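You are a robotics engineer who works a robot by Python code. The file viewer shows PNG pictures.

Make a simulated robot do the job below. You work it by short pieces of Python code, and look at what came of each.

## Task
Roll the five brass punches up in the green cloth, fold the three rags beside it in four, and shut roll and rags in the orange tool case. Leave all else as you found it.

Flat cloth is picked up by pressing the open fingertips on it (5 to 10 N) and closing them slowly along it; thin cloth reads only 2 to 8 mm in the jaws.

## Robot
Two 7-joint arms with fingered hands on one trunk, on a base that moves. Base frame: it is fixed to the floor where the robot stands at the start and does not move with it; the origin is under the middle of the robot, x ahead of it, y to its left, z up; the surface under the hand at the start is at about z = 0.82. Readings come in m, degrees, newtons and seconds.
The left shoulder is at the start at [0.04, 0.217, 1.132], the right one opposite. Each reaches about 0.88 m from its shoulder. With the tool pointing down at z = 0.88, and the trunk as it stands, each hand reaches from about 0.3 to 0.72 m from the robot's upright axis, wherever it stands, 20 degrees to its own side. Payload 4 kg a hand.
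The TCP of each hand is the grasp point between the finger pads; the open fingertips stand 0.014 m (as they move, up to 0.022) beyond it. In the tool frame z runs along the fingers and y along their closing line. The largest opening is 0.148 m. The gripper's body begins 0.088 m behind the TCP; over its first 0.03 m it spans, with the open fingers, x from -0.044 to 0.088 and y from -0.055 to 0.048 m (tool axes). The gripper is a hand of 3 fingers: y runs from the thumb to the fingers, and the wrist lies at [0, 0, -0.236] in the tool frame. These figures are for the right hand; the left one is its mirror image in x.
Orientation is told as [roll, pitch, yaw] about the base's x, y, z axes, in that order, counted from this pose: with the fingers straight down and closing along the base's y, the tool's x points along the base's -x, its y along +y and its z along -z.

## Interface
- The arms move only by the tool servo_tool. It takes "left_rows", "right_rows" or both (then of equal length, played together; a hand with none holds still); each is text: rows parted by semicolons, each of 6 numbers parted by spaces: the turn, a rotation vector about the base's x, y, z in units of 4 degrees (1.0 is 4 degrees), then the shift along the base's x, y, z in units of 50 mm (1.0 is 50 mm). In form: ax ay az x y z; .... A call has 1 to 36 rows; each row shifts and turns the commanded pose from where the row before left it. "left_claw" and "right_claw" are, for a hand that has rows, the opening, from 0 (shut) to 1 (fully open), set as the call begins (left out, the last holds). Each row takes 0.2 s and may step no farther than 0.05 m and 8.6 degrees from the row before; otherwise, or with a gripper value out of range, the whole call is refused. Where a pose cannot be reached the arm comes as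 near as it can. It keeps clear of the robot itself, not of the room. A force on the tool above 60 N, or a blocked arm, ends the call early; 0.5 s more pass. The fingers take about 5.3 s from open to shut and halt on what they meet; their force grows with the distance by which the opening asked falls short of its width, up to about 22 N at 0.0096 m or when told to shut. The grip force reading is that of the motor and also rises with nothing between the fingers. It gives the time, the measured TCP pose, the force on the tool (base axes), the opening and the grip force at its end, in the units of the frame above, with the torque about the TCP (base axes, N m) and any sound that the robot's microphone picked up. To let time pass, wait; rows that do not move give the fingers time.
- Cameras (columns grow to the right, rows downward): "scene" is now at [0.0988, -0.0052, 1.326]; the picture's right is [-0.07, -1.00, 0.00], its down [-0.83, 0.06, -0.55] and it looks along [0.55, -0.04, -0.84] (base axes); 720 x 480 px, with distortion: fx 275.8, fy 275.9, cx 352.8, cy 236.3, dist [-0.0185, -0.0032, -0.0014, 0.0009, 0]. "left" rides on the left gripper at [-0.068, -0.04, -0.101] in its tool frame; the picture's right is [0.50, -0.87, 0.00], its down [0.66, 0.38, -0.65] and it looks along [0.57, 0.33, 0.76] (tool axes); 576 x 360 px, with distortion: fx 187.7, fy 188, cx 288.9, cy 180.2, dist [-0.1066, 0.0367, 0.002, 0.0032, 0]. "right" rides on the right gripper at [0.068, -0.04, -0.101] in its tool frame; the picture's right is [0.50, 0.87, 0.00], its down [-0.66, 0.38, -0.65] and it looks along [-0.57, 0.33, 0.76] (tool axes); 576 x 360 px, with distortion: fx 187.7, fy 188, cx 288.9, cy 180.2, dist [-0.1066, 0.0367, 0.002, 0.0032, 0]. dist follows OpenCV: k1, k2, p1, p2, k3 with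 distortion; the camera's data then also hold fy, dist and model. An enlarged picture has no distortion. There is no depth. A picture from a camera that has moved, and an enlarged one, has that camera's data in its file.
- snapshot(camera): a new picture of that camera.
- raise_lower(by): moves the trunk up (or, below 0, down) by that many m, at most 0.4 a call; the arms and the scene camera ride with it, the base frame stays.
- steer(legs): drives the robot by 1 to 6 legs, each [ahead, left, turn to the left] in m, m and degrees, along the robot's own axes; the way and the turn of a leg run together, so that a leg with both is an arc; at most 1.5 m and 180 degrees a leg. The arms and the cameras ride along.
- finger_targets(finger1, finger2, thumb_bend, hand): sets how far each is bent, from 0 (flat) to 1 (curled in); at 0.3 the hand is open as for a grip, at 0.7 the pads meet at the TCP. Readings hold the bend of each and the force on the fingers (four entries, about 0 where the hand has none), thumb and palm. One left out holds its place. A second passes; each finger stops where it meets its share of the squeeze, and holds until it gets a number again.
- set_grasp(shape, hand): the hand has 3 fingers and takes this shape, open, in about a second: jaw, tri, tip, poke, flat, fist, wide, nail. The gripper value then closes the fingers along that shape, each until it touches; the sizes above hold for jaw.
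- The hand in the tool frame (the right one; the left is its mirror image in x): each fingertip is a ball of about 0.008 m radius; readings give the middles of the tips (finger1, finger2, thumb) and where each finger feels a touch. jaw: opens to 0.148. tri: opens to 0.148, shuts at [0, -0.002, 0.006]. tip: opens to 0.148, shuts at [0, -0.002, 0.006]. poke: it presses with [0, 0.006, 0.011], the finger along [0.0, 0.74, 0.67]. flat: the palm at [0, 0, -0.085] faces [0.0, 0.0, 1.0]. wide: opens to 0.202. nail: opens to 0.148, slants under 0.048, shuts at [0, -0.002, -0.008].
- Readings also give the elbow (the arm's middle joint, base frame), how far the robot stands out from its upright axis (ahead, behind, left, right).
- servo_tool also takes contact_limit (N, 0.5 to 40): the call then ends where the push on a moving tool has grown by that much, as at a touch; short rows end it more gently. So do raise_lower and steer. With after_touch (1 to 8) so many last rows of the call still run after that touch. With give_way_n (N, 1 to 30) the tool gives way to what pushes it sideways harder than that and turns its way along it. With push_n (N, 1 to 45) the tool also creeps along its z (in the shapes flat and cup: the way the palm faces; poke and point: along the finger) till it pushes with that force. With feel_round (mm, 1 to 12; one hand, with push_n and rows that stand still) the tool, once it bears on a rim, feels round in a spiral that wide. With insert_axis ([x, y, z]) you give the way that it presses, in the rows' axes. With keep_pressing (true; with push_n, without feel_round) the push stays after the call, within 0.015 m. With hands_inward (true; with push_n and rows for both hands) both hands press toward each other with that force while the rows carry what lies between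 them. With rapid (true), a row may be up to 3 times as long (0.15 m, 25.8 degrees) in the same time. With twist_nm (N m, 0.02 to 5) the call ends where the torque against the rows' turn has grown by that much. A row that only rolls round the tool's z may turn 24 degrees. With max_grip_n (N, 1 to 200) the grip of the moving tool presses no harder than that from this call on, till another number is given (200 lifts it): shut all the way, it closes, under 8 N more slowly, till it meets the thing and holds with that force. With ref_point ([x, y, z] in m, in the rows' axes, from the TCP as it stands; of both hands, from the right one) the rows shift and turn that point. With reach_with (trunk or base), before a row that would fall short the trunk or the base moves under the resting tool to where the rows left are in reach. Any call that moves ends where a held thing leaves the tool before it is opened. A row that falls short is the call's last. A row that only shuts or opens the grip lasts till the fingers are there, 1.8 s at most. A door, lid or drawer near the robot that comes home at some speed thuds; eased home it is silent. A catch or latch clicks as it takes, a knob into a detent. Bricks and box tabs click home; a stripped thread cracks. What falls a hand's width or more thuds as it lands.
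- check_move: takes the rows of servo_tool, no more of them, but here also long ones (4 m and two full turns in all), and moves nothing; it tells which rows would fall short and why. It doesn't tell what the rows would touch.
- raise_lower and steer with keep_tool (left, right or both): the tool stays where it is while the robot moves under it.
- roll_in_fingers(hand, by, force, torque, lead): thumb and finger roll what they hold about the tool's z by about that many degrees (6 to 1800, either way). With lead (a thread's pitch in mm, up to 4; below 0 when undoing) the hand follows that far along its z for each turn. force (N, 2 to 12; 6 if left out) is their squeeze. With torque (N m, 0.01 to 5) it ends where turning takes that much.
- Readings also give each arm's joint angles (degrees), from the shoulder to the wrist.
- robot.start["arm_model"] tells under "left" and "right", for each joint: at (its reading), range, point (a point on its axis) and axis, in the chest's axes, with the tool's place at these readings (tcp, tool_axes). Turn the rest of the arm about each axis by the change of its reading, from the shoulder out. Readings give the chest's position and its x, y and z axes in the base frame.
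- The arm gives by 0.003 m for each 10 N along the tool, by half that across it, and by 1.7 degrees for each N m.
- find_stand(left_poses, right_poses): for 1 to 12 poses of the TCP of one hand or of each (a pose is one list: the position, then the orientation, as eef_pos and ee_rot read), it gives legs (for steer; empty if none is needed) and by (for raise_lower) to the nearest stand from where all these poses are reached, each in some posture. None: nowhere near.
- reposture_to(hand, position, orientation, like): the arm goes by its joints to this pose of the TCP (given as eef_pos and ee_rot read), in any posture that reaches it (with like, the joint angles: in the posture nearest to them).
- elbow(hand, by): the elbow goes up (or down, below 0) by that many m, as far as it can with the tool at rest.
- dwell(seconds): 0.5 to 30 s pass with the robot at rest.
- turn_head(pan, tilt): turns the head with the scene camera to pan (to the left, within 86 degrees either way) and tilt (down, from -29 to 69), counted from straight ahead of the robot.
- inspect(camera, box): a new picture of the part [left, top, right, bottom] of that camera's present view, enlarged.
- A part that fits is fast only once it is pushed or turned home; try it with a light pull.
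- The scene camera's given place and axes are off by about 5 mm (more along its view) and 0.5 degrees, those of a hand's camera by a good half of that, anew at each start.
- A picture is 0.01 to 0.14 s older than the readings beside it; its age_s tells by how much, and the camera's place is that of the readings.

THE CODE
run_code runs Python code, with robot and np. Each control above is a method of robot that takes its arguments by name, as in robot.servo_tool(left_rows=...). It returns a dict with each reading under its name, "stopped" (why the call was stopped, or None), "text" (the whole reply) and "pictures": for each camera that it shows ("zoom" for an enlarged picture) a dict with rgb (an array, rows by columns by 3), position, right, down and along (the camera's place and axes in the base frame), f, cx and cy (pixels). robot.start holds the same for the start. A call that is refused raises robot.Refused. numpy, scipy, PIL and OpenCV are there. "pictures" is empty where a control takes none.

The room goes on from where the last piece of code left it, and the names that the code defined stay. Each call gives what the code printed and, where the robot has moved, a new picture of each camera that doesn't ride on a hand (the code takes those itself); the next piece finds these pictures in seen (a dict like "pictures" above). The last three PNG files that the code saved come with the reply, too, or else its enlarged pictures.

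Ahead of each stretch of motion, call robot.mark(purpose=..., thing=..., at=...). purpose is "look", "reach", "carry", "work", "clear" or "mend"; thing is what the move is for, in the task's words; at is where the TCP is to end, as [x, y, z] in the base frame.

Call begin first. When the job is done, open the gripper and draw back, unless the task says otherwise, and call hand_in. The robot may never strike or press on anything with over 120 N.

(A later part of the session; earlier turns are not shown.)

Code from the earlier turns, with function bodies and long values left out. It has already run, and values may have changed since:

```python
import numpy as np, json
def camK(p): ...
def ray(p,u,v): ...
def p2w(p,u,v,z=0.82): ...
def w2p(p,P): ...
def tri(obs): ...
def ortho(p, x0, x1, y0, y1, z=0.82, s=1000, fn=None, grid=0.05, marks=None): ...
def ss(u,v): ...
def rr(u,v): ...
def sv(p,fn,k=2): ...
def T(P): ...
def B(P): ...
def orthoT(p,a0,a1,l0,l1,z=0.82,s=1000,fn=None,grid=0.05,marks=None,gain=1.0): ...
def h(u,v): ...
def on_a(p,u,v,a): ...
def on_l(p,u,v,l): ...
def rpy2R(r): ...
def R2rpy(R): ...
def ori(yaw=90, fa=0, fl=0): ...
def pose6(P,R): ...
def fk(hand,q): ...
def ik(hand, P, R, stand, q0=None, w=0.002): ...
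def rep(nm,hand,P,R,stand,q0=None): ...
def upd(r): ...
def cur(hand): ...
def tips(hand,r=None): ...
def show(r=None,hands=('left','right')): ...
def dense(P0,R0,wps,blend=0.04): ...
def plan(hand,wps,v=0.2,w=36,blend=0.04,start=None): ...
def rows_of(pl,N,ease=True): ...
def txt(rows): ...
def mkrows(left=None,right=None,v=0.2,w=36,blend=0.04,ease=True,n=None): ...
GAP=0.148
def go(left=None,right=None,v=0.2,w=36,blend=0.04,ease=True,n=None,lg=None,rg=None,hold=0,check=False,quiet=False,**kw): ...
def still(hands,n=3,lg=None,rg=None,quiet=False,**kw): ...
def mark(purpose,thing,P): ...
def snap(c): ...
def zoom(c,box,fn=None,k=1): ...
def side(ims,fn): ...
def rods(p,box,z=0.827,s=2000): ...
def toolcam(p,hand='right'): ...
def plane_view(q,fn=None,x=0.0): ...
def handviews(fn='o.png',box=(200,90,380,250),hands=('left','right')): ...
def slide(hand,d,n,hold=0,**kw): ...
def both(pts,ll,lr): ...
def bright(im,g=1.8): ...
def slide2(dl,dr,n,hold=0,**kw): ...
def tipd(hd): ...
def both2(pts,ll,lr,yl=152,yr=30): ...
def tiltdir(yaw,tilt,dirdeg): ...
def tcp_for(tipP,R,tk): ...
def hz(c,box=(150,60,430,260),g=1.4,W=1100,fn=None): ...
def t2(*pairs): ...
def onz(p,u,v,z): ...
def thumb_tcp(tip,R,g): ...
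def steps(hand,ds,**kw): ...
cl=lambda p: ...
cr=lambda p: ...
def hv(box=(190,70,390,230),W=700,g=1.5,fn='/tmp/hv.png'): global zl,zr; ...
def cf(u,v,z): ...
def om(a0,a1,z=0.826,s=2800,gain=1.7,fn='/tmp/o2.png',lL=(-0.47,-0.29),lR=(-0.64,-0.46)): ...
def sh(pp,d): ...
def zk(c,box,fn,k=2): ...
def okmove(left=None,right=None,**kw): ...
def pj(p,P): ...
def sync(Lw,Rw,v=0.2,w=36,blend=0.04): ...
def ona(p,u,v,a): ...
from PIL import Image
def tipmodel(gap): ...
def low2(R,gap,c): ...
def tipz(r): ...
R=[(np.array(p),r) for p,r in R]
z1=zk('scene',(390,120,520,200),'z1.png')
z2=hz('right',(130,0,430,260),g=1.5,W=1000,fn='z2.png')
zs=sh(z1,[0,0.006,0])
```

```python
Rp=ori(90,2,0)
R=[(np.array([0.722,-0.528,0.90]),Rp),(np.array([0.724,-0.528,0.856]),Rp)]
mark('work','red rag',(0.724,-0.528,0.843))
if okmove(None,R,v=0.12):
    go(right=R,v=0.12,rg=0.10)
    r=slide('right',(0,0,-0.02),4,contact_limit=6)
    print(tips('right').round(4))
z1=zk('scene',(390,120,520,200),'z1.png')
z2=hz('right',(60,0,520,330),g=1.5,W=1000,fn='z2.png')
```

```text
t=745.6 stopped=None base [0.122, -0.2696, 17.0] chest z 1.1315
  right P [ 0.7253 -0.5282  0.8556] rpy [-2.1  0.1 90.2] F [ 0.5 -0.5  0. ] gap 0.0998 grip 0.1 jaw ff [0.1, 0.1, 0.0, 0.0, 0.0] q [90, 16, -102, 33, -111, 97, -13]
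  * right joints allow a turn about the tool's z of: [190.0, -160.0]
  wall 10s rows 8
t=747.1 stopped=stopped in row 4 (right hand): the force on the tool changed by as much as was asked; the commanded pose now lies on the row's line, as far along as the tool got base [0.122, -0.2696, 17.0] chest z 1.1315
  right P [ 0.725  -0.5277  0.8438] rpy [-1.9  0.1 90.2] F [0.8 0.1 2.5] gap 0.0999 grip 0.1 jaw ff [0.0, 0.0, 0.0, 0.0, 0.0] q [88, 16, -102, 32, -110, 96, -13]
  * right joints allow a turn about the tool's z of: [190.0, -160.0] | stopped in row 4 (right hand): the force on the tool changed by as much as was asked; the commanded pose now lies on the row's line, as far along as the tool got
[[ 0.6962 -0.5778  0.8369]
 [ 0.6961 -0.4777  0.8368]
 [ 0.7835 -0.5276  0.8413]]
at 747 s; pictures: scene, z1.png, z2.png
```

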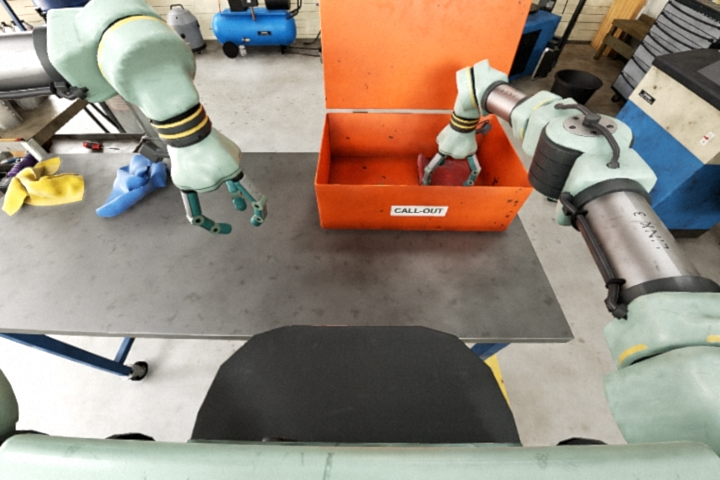

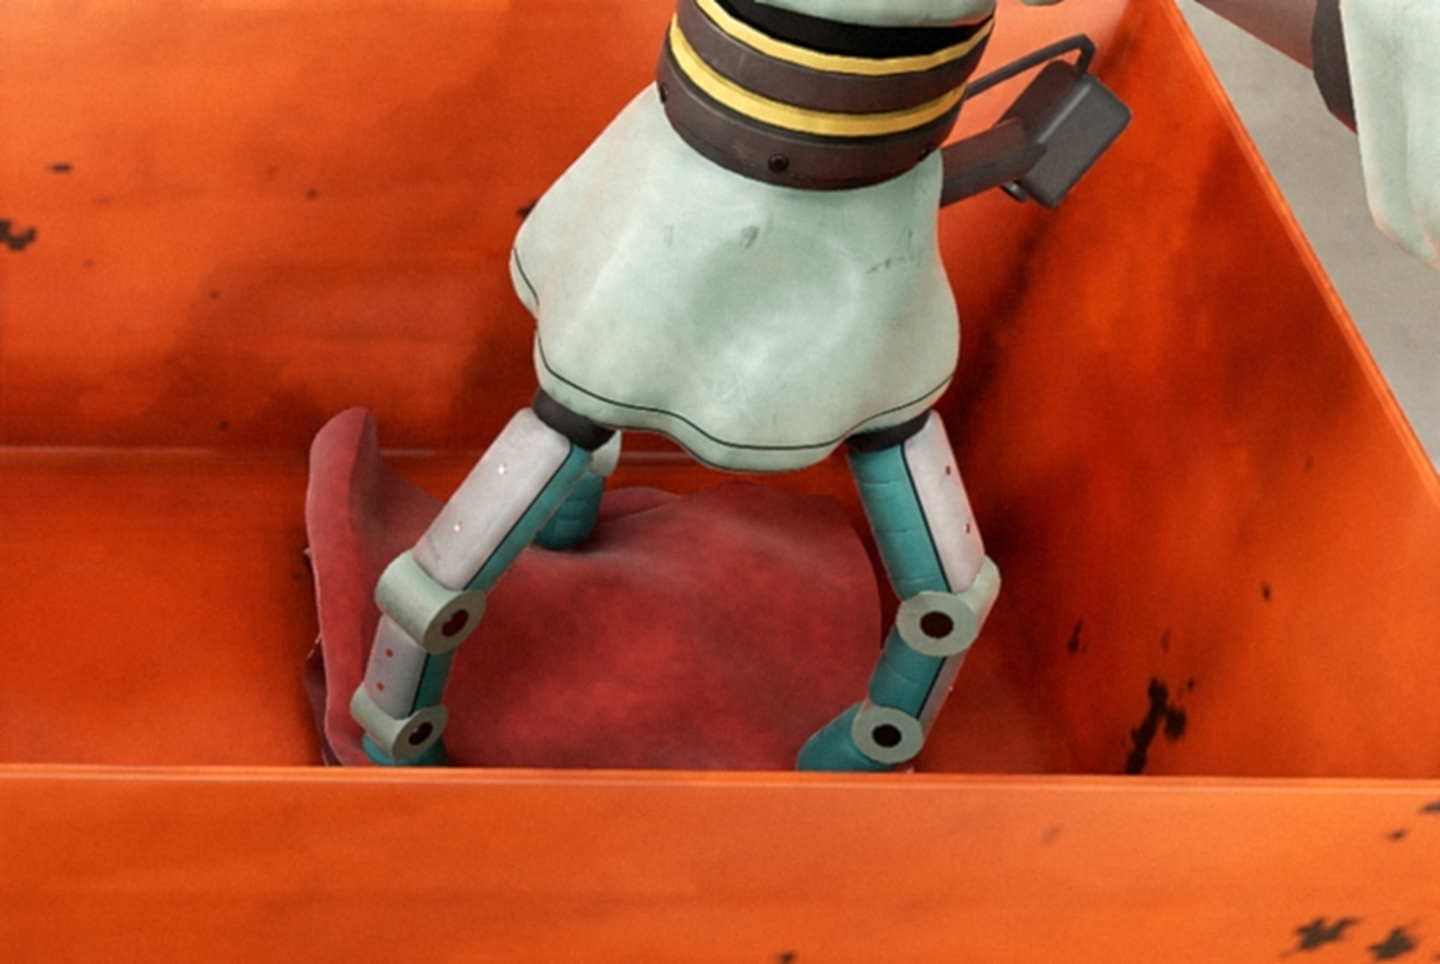

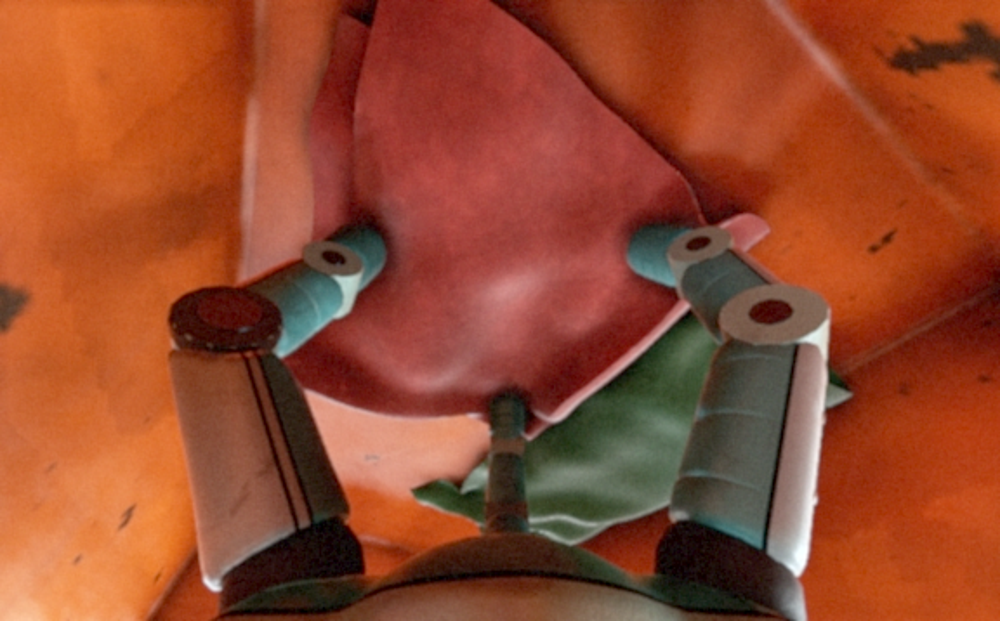

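```python
R=[(np.array([0.724,-0.526,0.868]),Rp),(np.array([0.724,-0.49,0.868]),Rp),(np.array([0.725,-0.468,0.848]),Rp)]
mark('work','red rag',(0.725,-0.468,0.843))
if okmove(None,R,v=0.1):
    go(right=R,v=0.1,blend=0.012)
    r=slide('right',(0,0,-0.006),2,contact_limit=5)
    print(tips('right').round(4))
    mark('clear','red rag',(0.66,-0.46,1.03))
    R=[(np.array([0.72,-0.468,0.90]),ori(90,4,0)),(np.array([0.67,-0.46,1.03]),ori(90,12,0))]
    if okmove(None,R,v=0.15): go(right=R,v=0.15,rg=0.04)
z1=zk('scene',(390,120,520,200),'z1.png')
z2=hz('right',(130,0,430,260),g=1.5,W=1000,fn='z2.png')
```

```text
t=749.3 stopped=None base [0.122, -0.2696, 17.0] chest z 1.1315
  right P [ 0.7254 -0.4684  0.8479] rpy [-2.1  0.1 90.2] F [ 0.3 -0.7  0. ] gap 0.1002 grip 0.1 jaw ff [0.0, 0.1, 0.0, 0.0, 0.0] q [89, 10, -102, 31, -111, 97, -8]
  * right joints allow a turn about the tool's z of: [180.0, -160.0]
  wall 14s rows 7
t=750.3 stopped=None base [0.122, -0.2696, 17.0] chest z 1.1315
  right P [ 0.7248 -0.4682  0.8427] rpy [-2.1  0.2 90.2] F [ 0.8 -0.   2.2] gap 0.1005 grip 0.0 jaw ff [0.0, 0.0, 0.0, 0.1, 0.0] q [88, 10, -102, 31, -111, 96, -8]
  * right joints allow a turn about the tool's z of: [180.0, -160.0]
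[[ 0.696  -0.5183  0.8358]
 [ 0.6961 -0.4176  0.8359]
 [ 0.7832 -0.4679  0.8382]]
t=753.2 stopped=None base [0.122, -0.2696, 17.0] chest z 1.1315
  right P [ 0.6695 -0.46    1.0287] rpy [-12.   -0.1  89.8] F [ 0.9  0.2 -0.3] gap 0.0397 grip 0.0 jaw ff [0.0, 0.0, 0.1, 0.1, 0.1] q [109, 26, -100, 73, -114, 103, 15]
  * right joints allow a turn about the tool's z of: [180.0, -190.0]
  wall 10s rows 9
at 753 s; pictures: scene, z1.png, z2.png
```

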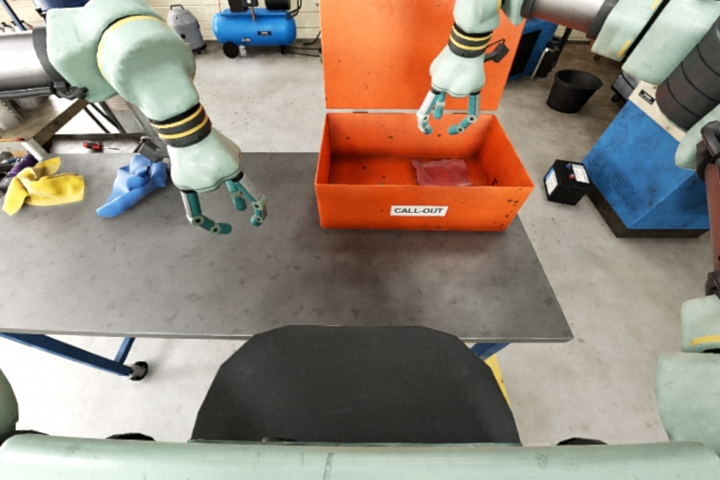

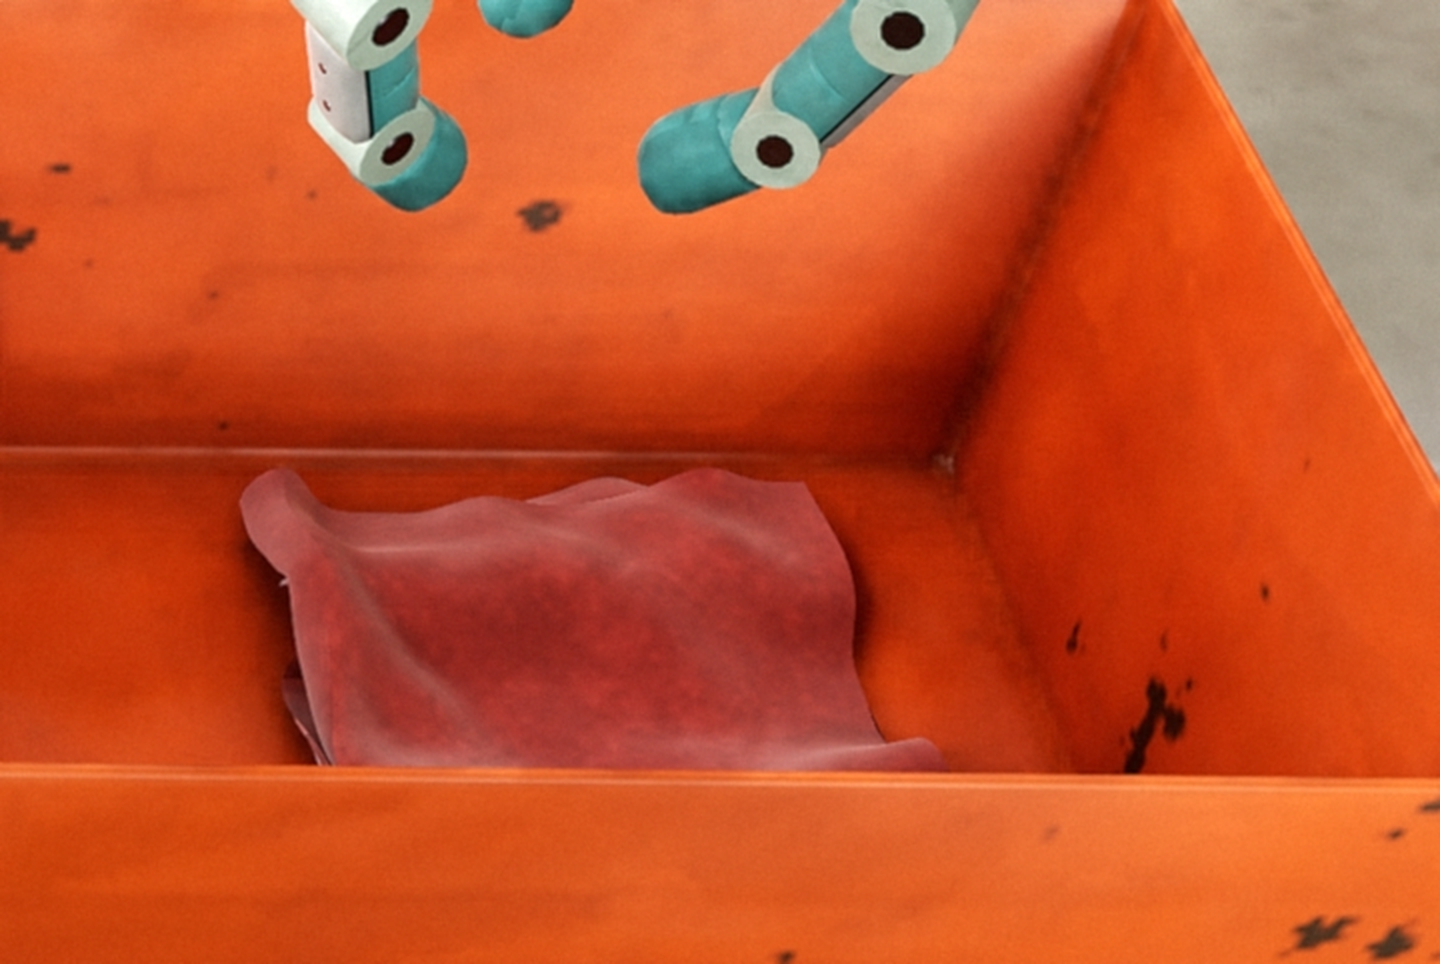

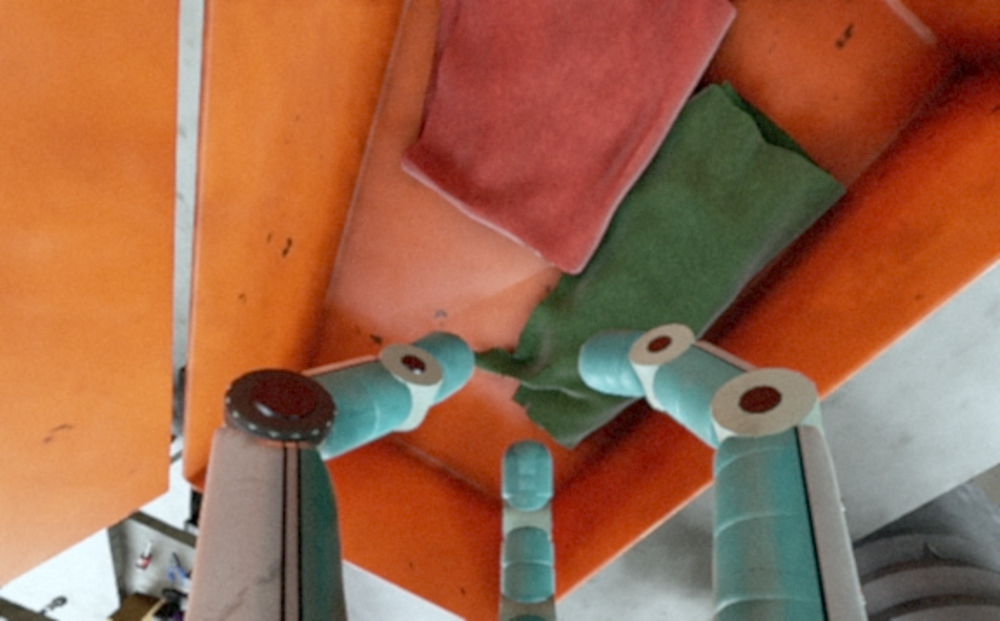

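```python
mark('reach','blue rag',(0.70,0.235,0.85))
r=upd(robot.steer(legs=[[0.004,0.555,0]])); show(r); print(T(np.r_[r['robot x, y, heading'][:2],0]))
zb=zk('scene',(270,130,400,230),'z1.png')
zy=zk('scene',(160,130,300,230),'z2.png')
```

```text
t=757.1 stopped=None base [-0.0431, 0.2709, 16.6] chest z 1.1315
  left P [0.442  0.4632 0.9985] rpy [  1.6   5.  105. ] F [1.2 0.4 1.1] gap 0.0398 grip 0.0 jaw ff [0.0, 0.0, 0.1, 0.0, 0.0] q [118, 47, -105, 121, -99, 96, 56]
  right P [0.6696 0.1022 1.029 ] rpy [-12.    0.   89.4] F [ 0.9 -0.2 -0.1] gap 0.0397 grip 0.1 jaw ff [0.1, 0.0, 0.1, 0.0, 0.0] q [109, 26, -100, 73, -114, 103, 15]
[0.037  0.2718 0.    ]
at 757 s; pictures: scene, z1.png, z2.png
```

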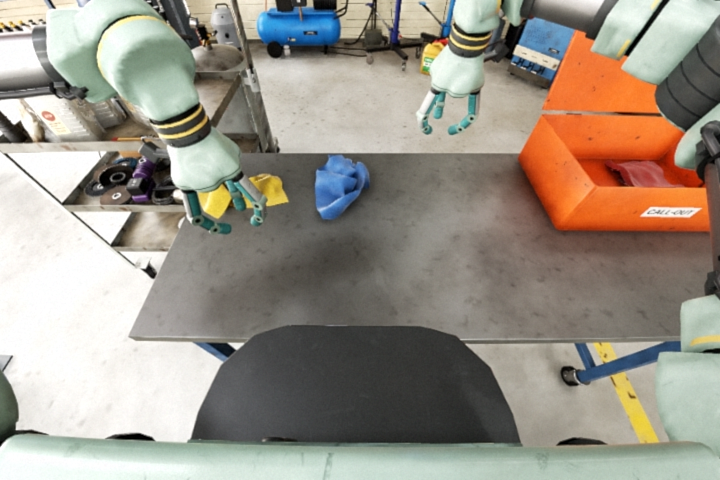

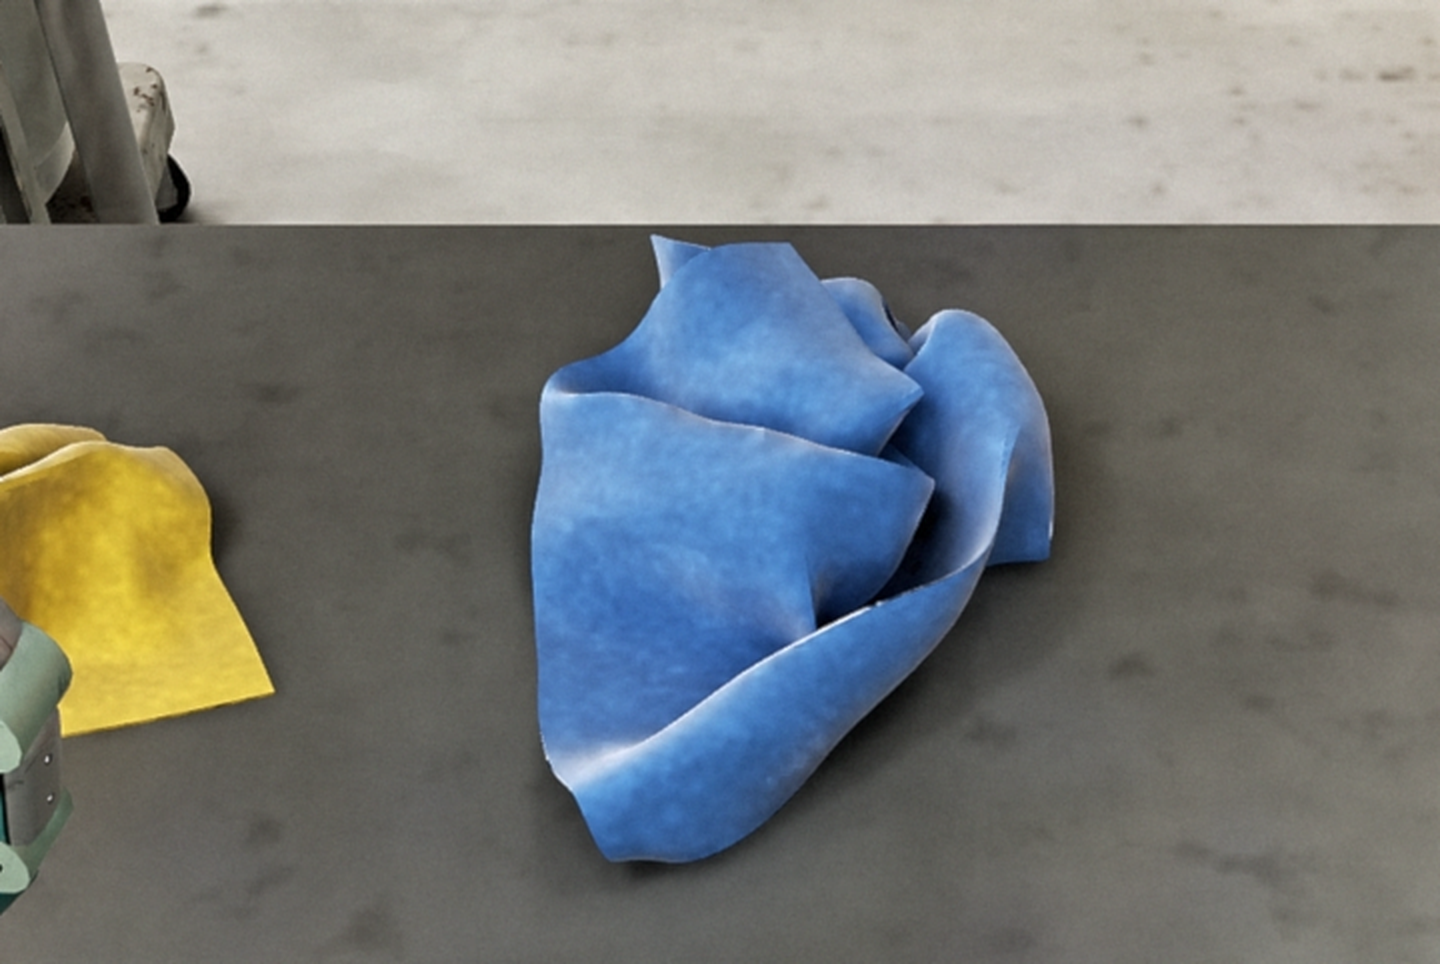

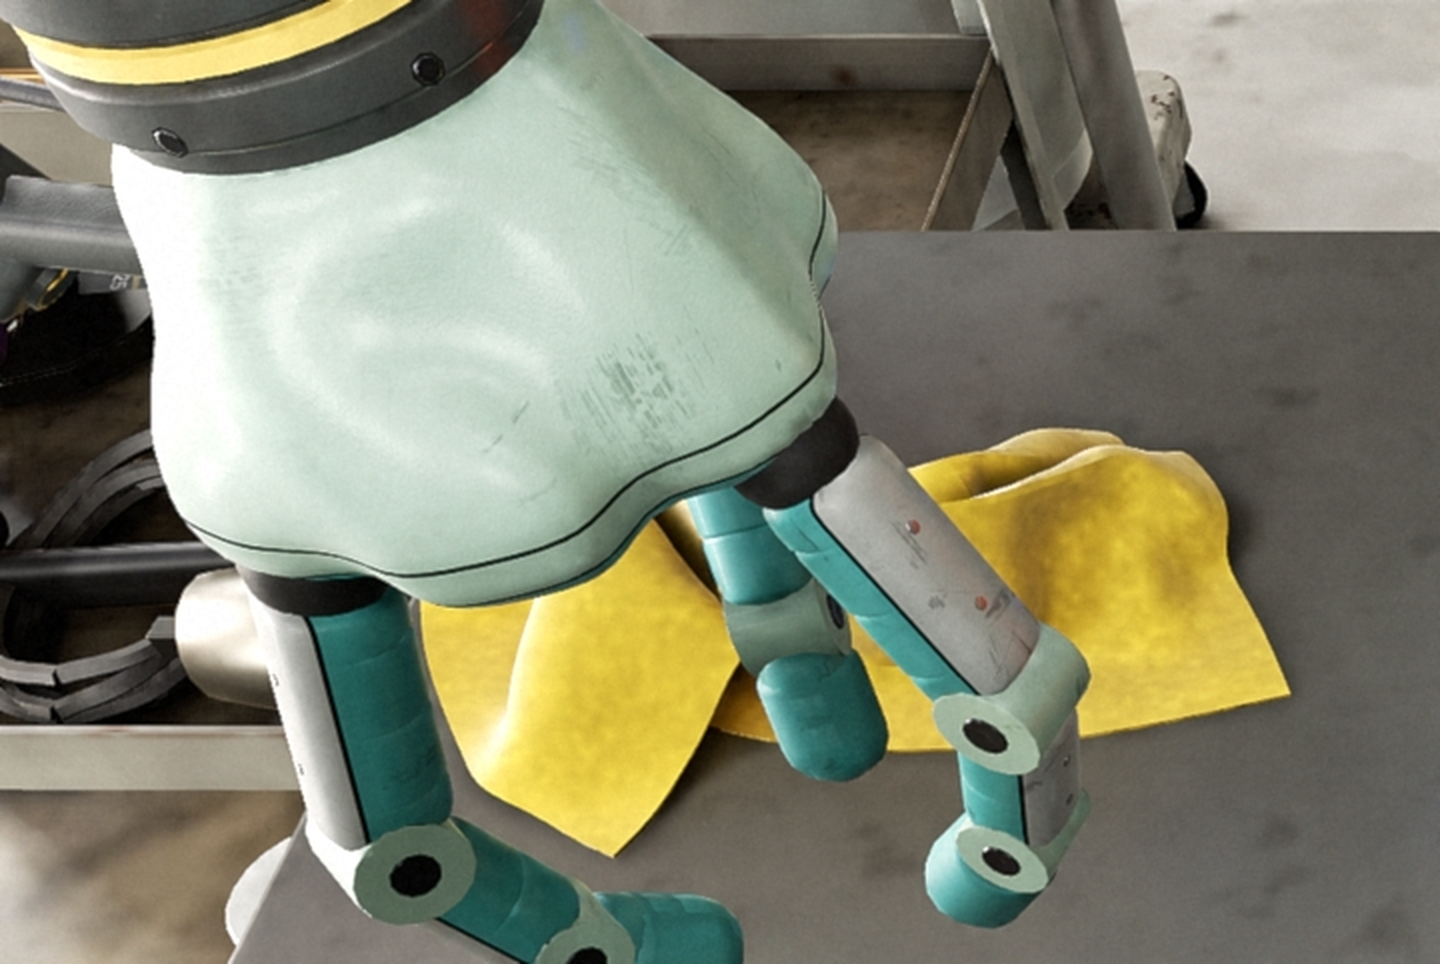

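```python
pr=snap('right'); pl=snap('left')
print(pj(pr,(0.71,0.31,0.84)),pj(pl,(0.71,0.31,0.84)))
Image.fromarray(pr['rgb']).resize((1152,720)).save('r.png')
Image.fromarray(pl['rgb']).resize((1152,720)).save('l.png')
zb=zk('scene',(300,145,385,228),'z1.png')
```

```text
[240, 182] [474, 136]
at 757 s; pictures: r.png, l.png, z1.png
```

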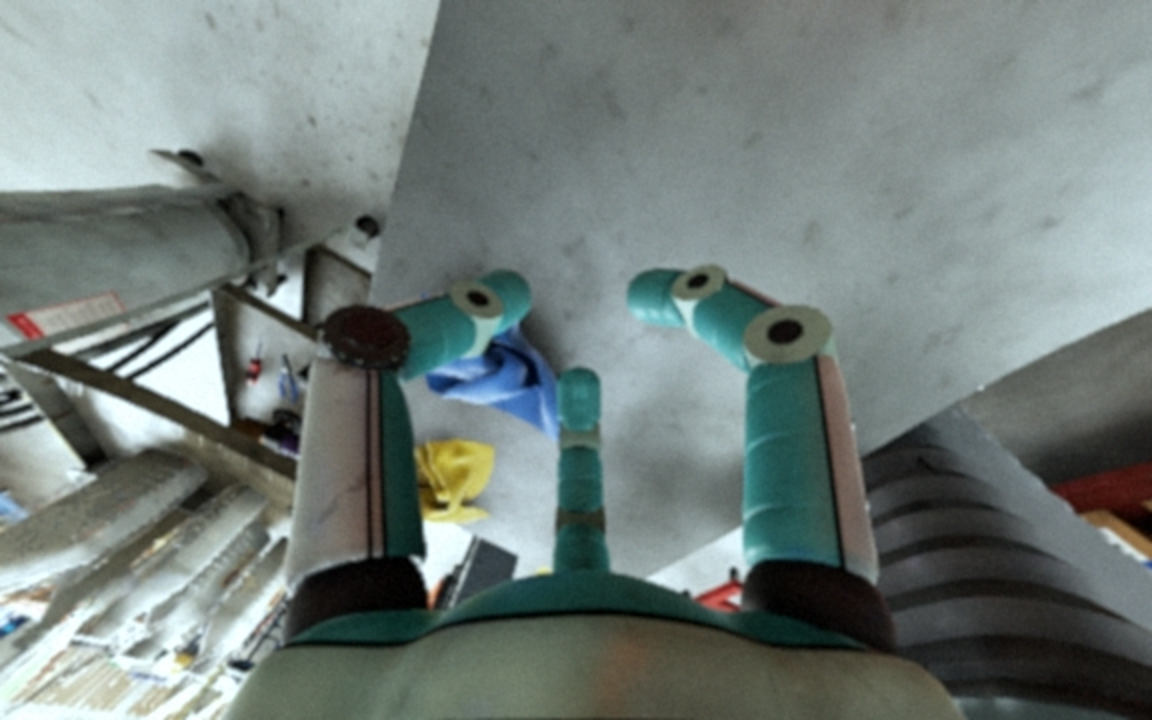

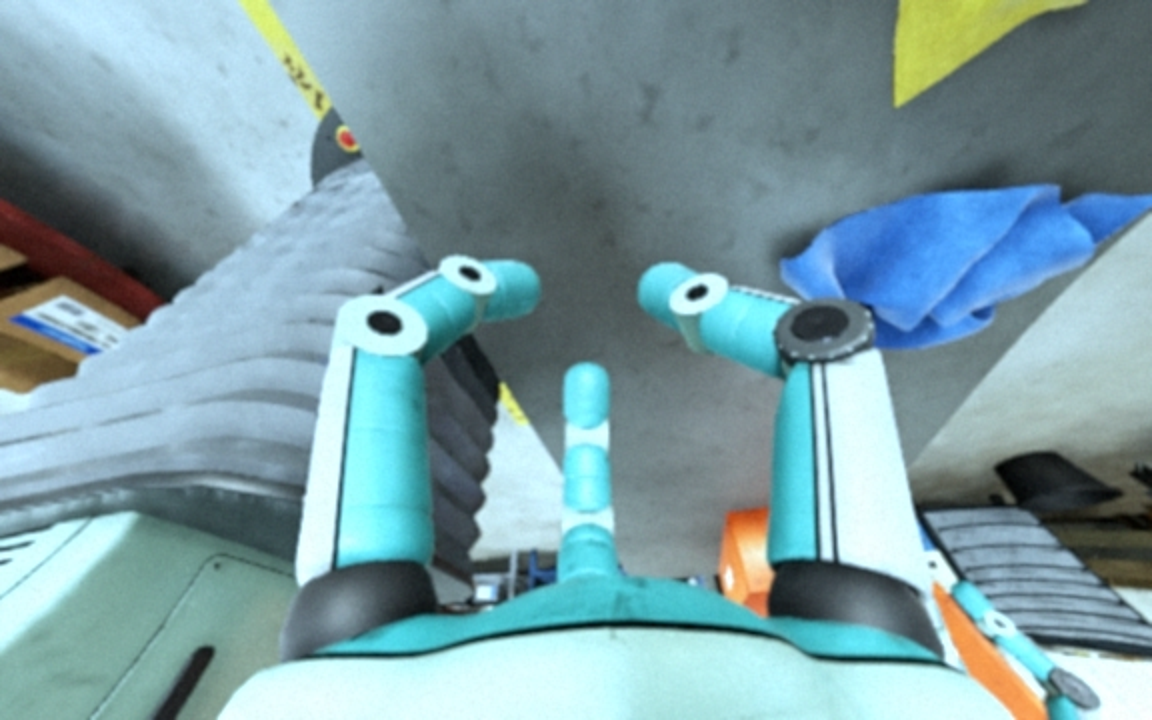

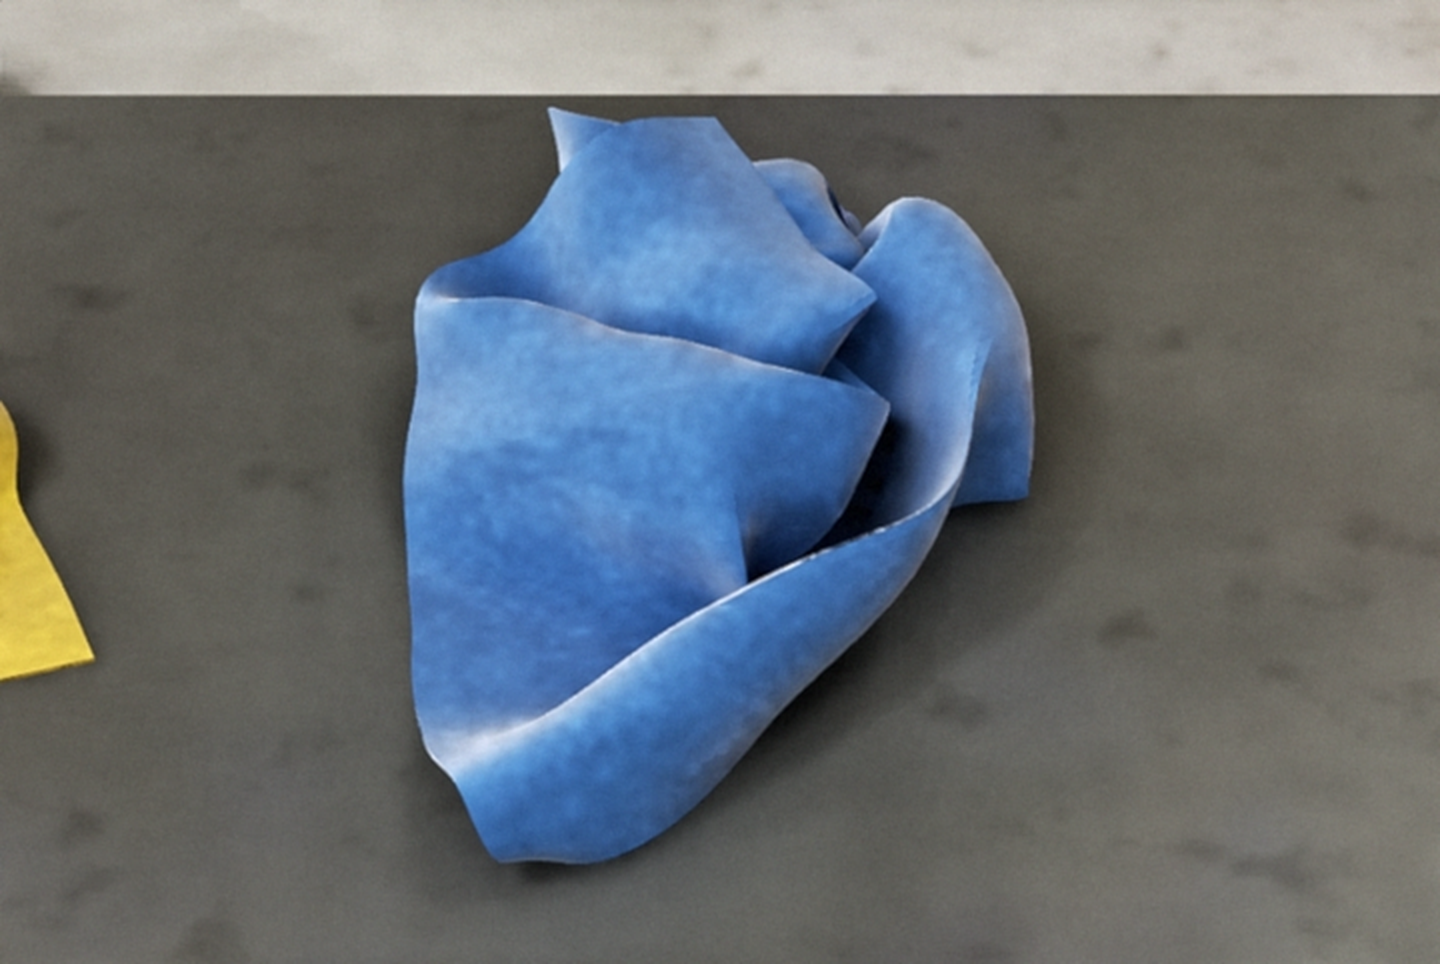

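```python
zs=sh(zb,[0,0.006,0])
print('R',onz(zs,1030,497,0.822),'N',onz(zs,500,860,0.835),'F',onz(zs,550,107,0.84))
mark('reach','blue rag',(0.70,0.24,0.84))
L=[(np.array([0.55,0.385,0.915]),ori(120,8,-15))]
R=[(np.array([0.675,0.19,0.915]),ori(75,12,12))]
print(sync(L,R))
if okmove(L,R,v=0.15):
    go(left=L,right=R,v=0.15,lg=0.045,rg=0.036)
zb=zk('scene',(300,145,385,228),'z1.png')
zr=hz('right',(60,60,400,300),g=1.3,W=1200,fn='z2.png')
zl=hz('left',(200,30,576,300),g=1.3,W=1200,fn='z3.png')
```

```text
R [0.7018 0.2353 0.822 ] N [0.5776 0.3498 0.835 ] F [0.8261 0.3531 0.84  ]
[0.403 0.353 0.303 0.254 0.232]
t=759.1 stopped=None base [-0.0431, 0.2709, 16.6] chest z 1.1315
  left P [0.5502 0.3846 0.9151] rpy [  0.7  17.1 120.1] F [ 1.1 -1.2  1.3] gap 0.0449 grip 0.1 jaw ff [0.0, 0.0, 0.1, 0.1, 0.1] q [99, 38, -101, 107, -108, 77, 77]
  right P [0.6746 0.1891 0.9147] rpy [ -8.5 -14.8  76.2] F [ 0.9 -0.4  0.1] gap 0.0347 grip 0.0 jaw ff [0.0, 0.0, 0.1, 0.1, 0.0] q [92, 23, -90, 75, -116, 87, 42]
  * left joints allow a turn about the tool's z of: [250.0, -100.0] | right joints allow a turn about the tool's z of: [150.0, -210.0]
  wall 2s rows 7
at 759 s; pictures: scene, z1.png, z2.png, z3.png
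```

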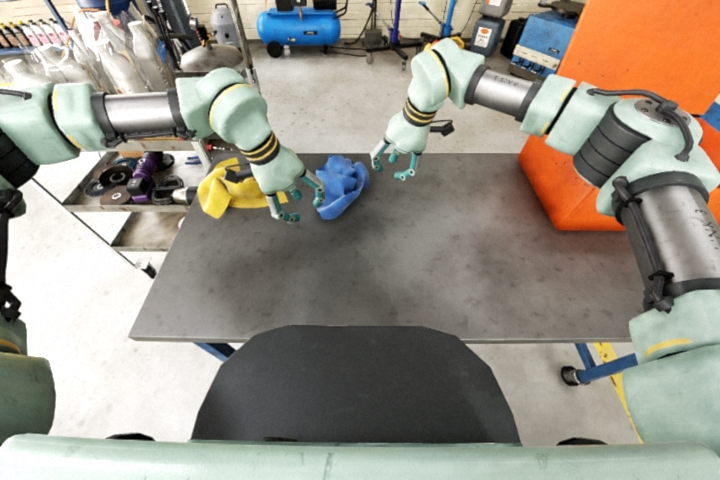

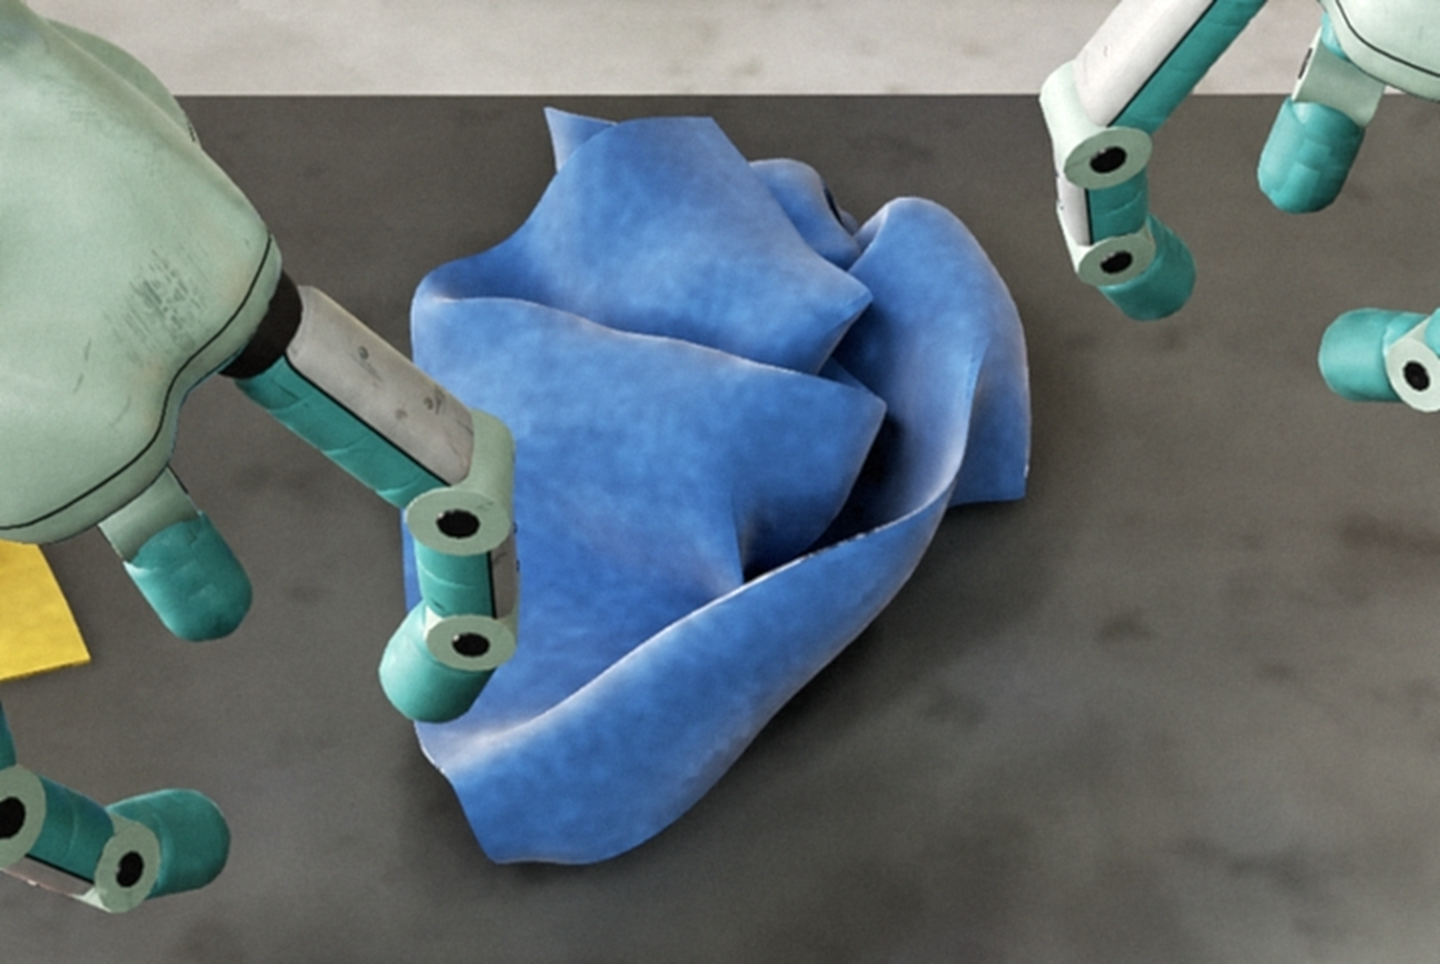

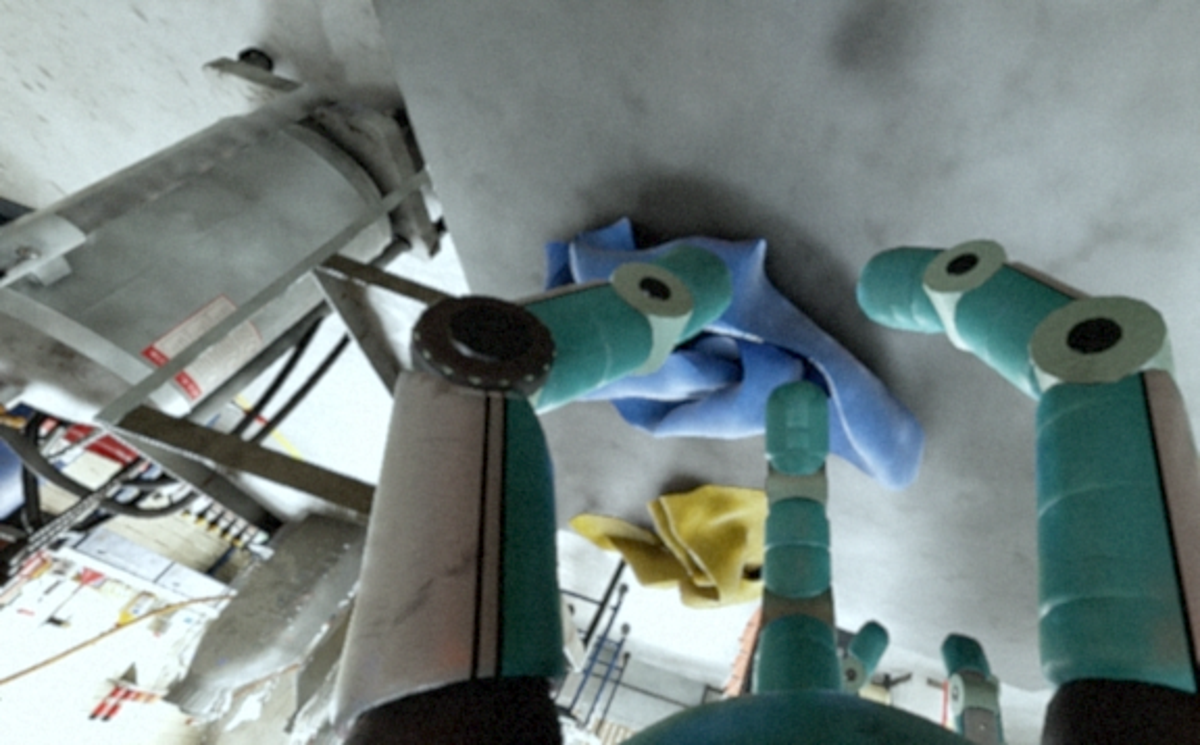

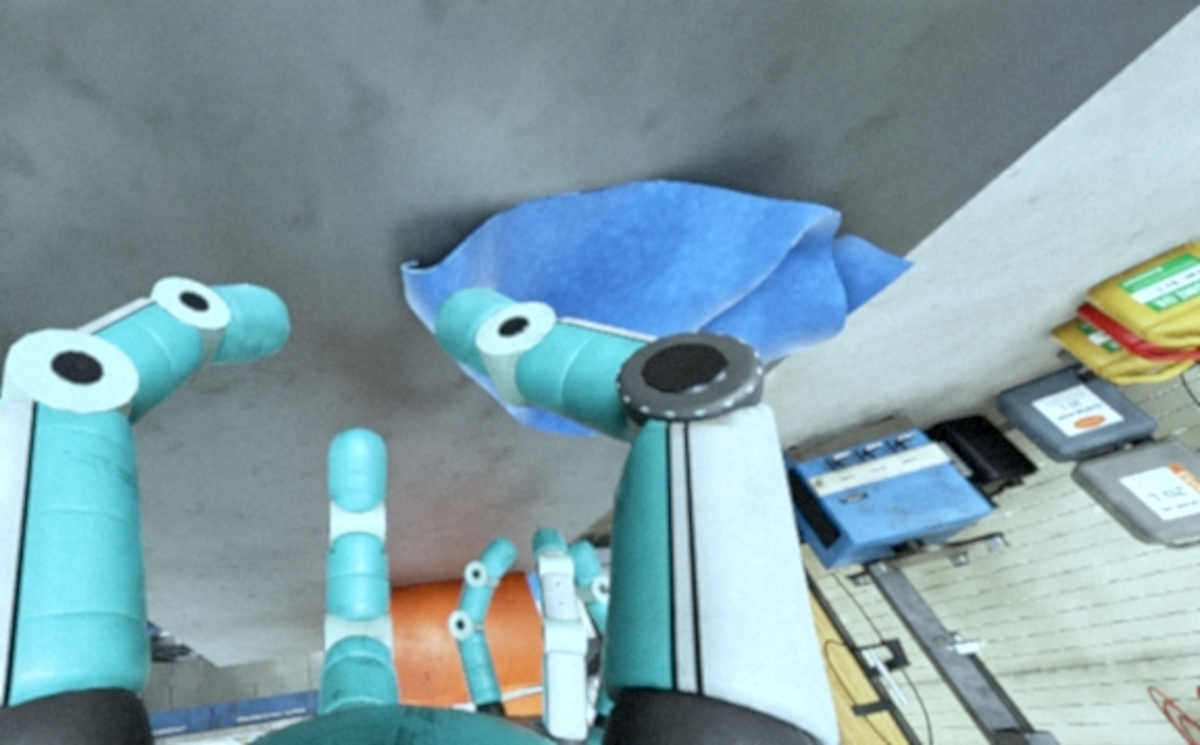

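```python
zs=sh(zb,[0,0.006,0])
print('R',t2((zs,(1025,497)),(zr,(766,240))))
print('N',t2((zs,(497,862)),(zl,(402,266))), t2((zr,(903,488)),(zl,(402,266))))
print('F',t2((zs,(546,107)),(zl,(913,263))))
print('X?',onz(zr,627,218,0.825),onz(zr,545,243,0.825))
a=hz('left',(305,95,375,150),g=1.5,W=900,fn='z2.png')
b=hz('right',(205,110,335,225),g=1.5,W=1100,fn='z3.png')
c=zk('scene',(316,200,348,226),'z4.png')
```

```text
R (array([0.6999, 0.2357, 0.8236]), [0.0002, 0.0002])
N (array([0.5887, 0.3512, 0.8225]), [0.0004, 0.0004]) (array([0.5861, 0.3604, 0.834 ]), [0.0006, 0.0006])
F (array([0.8162, 0.3524, 0.8481]), [0.0008, 0.0008])
X? [0.7584 0.249  0.825 ] [0.7986 0.2808 0.825 ]
at 759 s; pictures: z2.png, z3.png, z4.png
```

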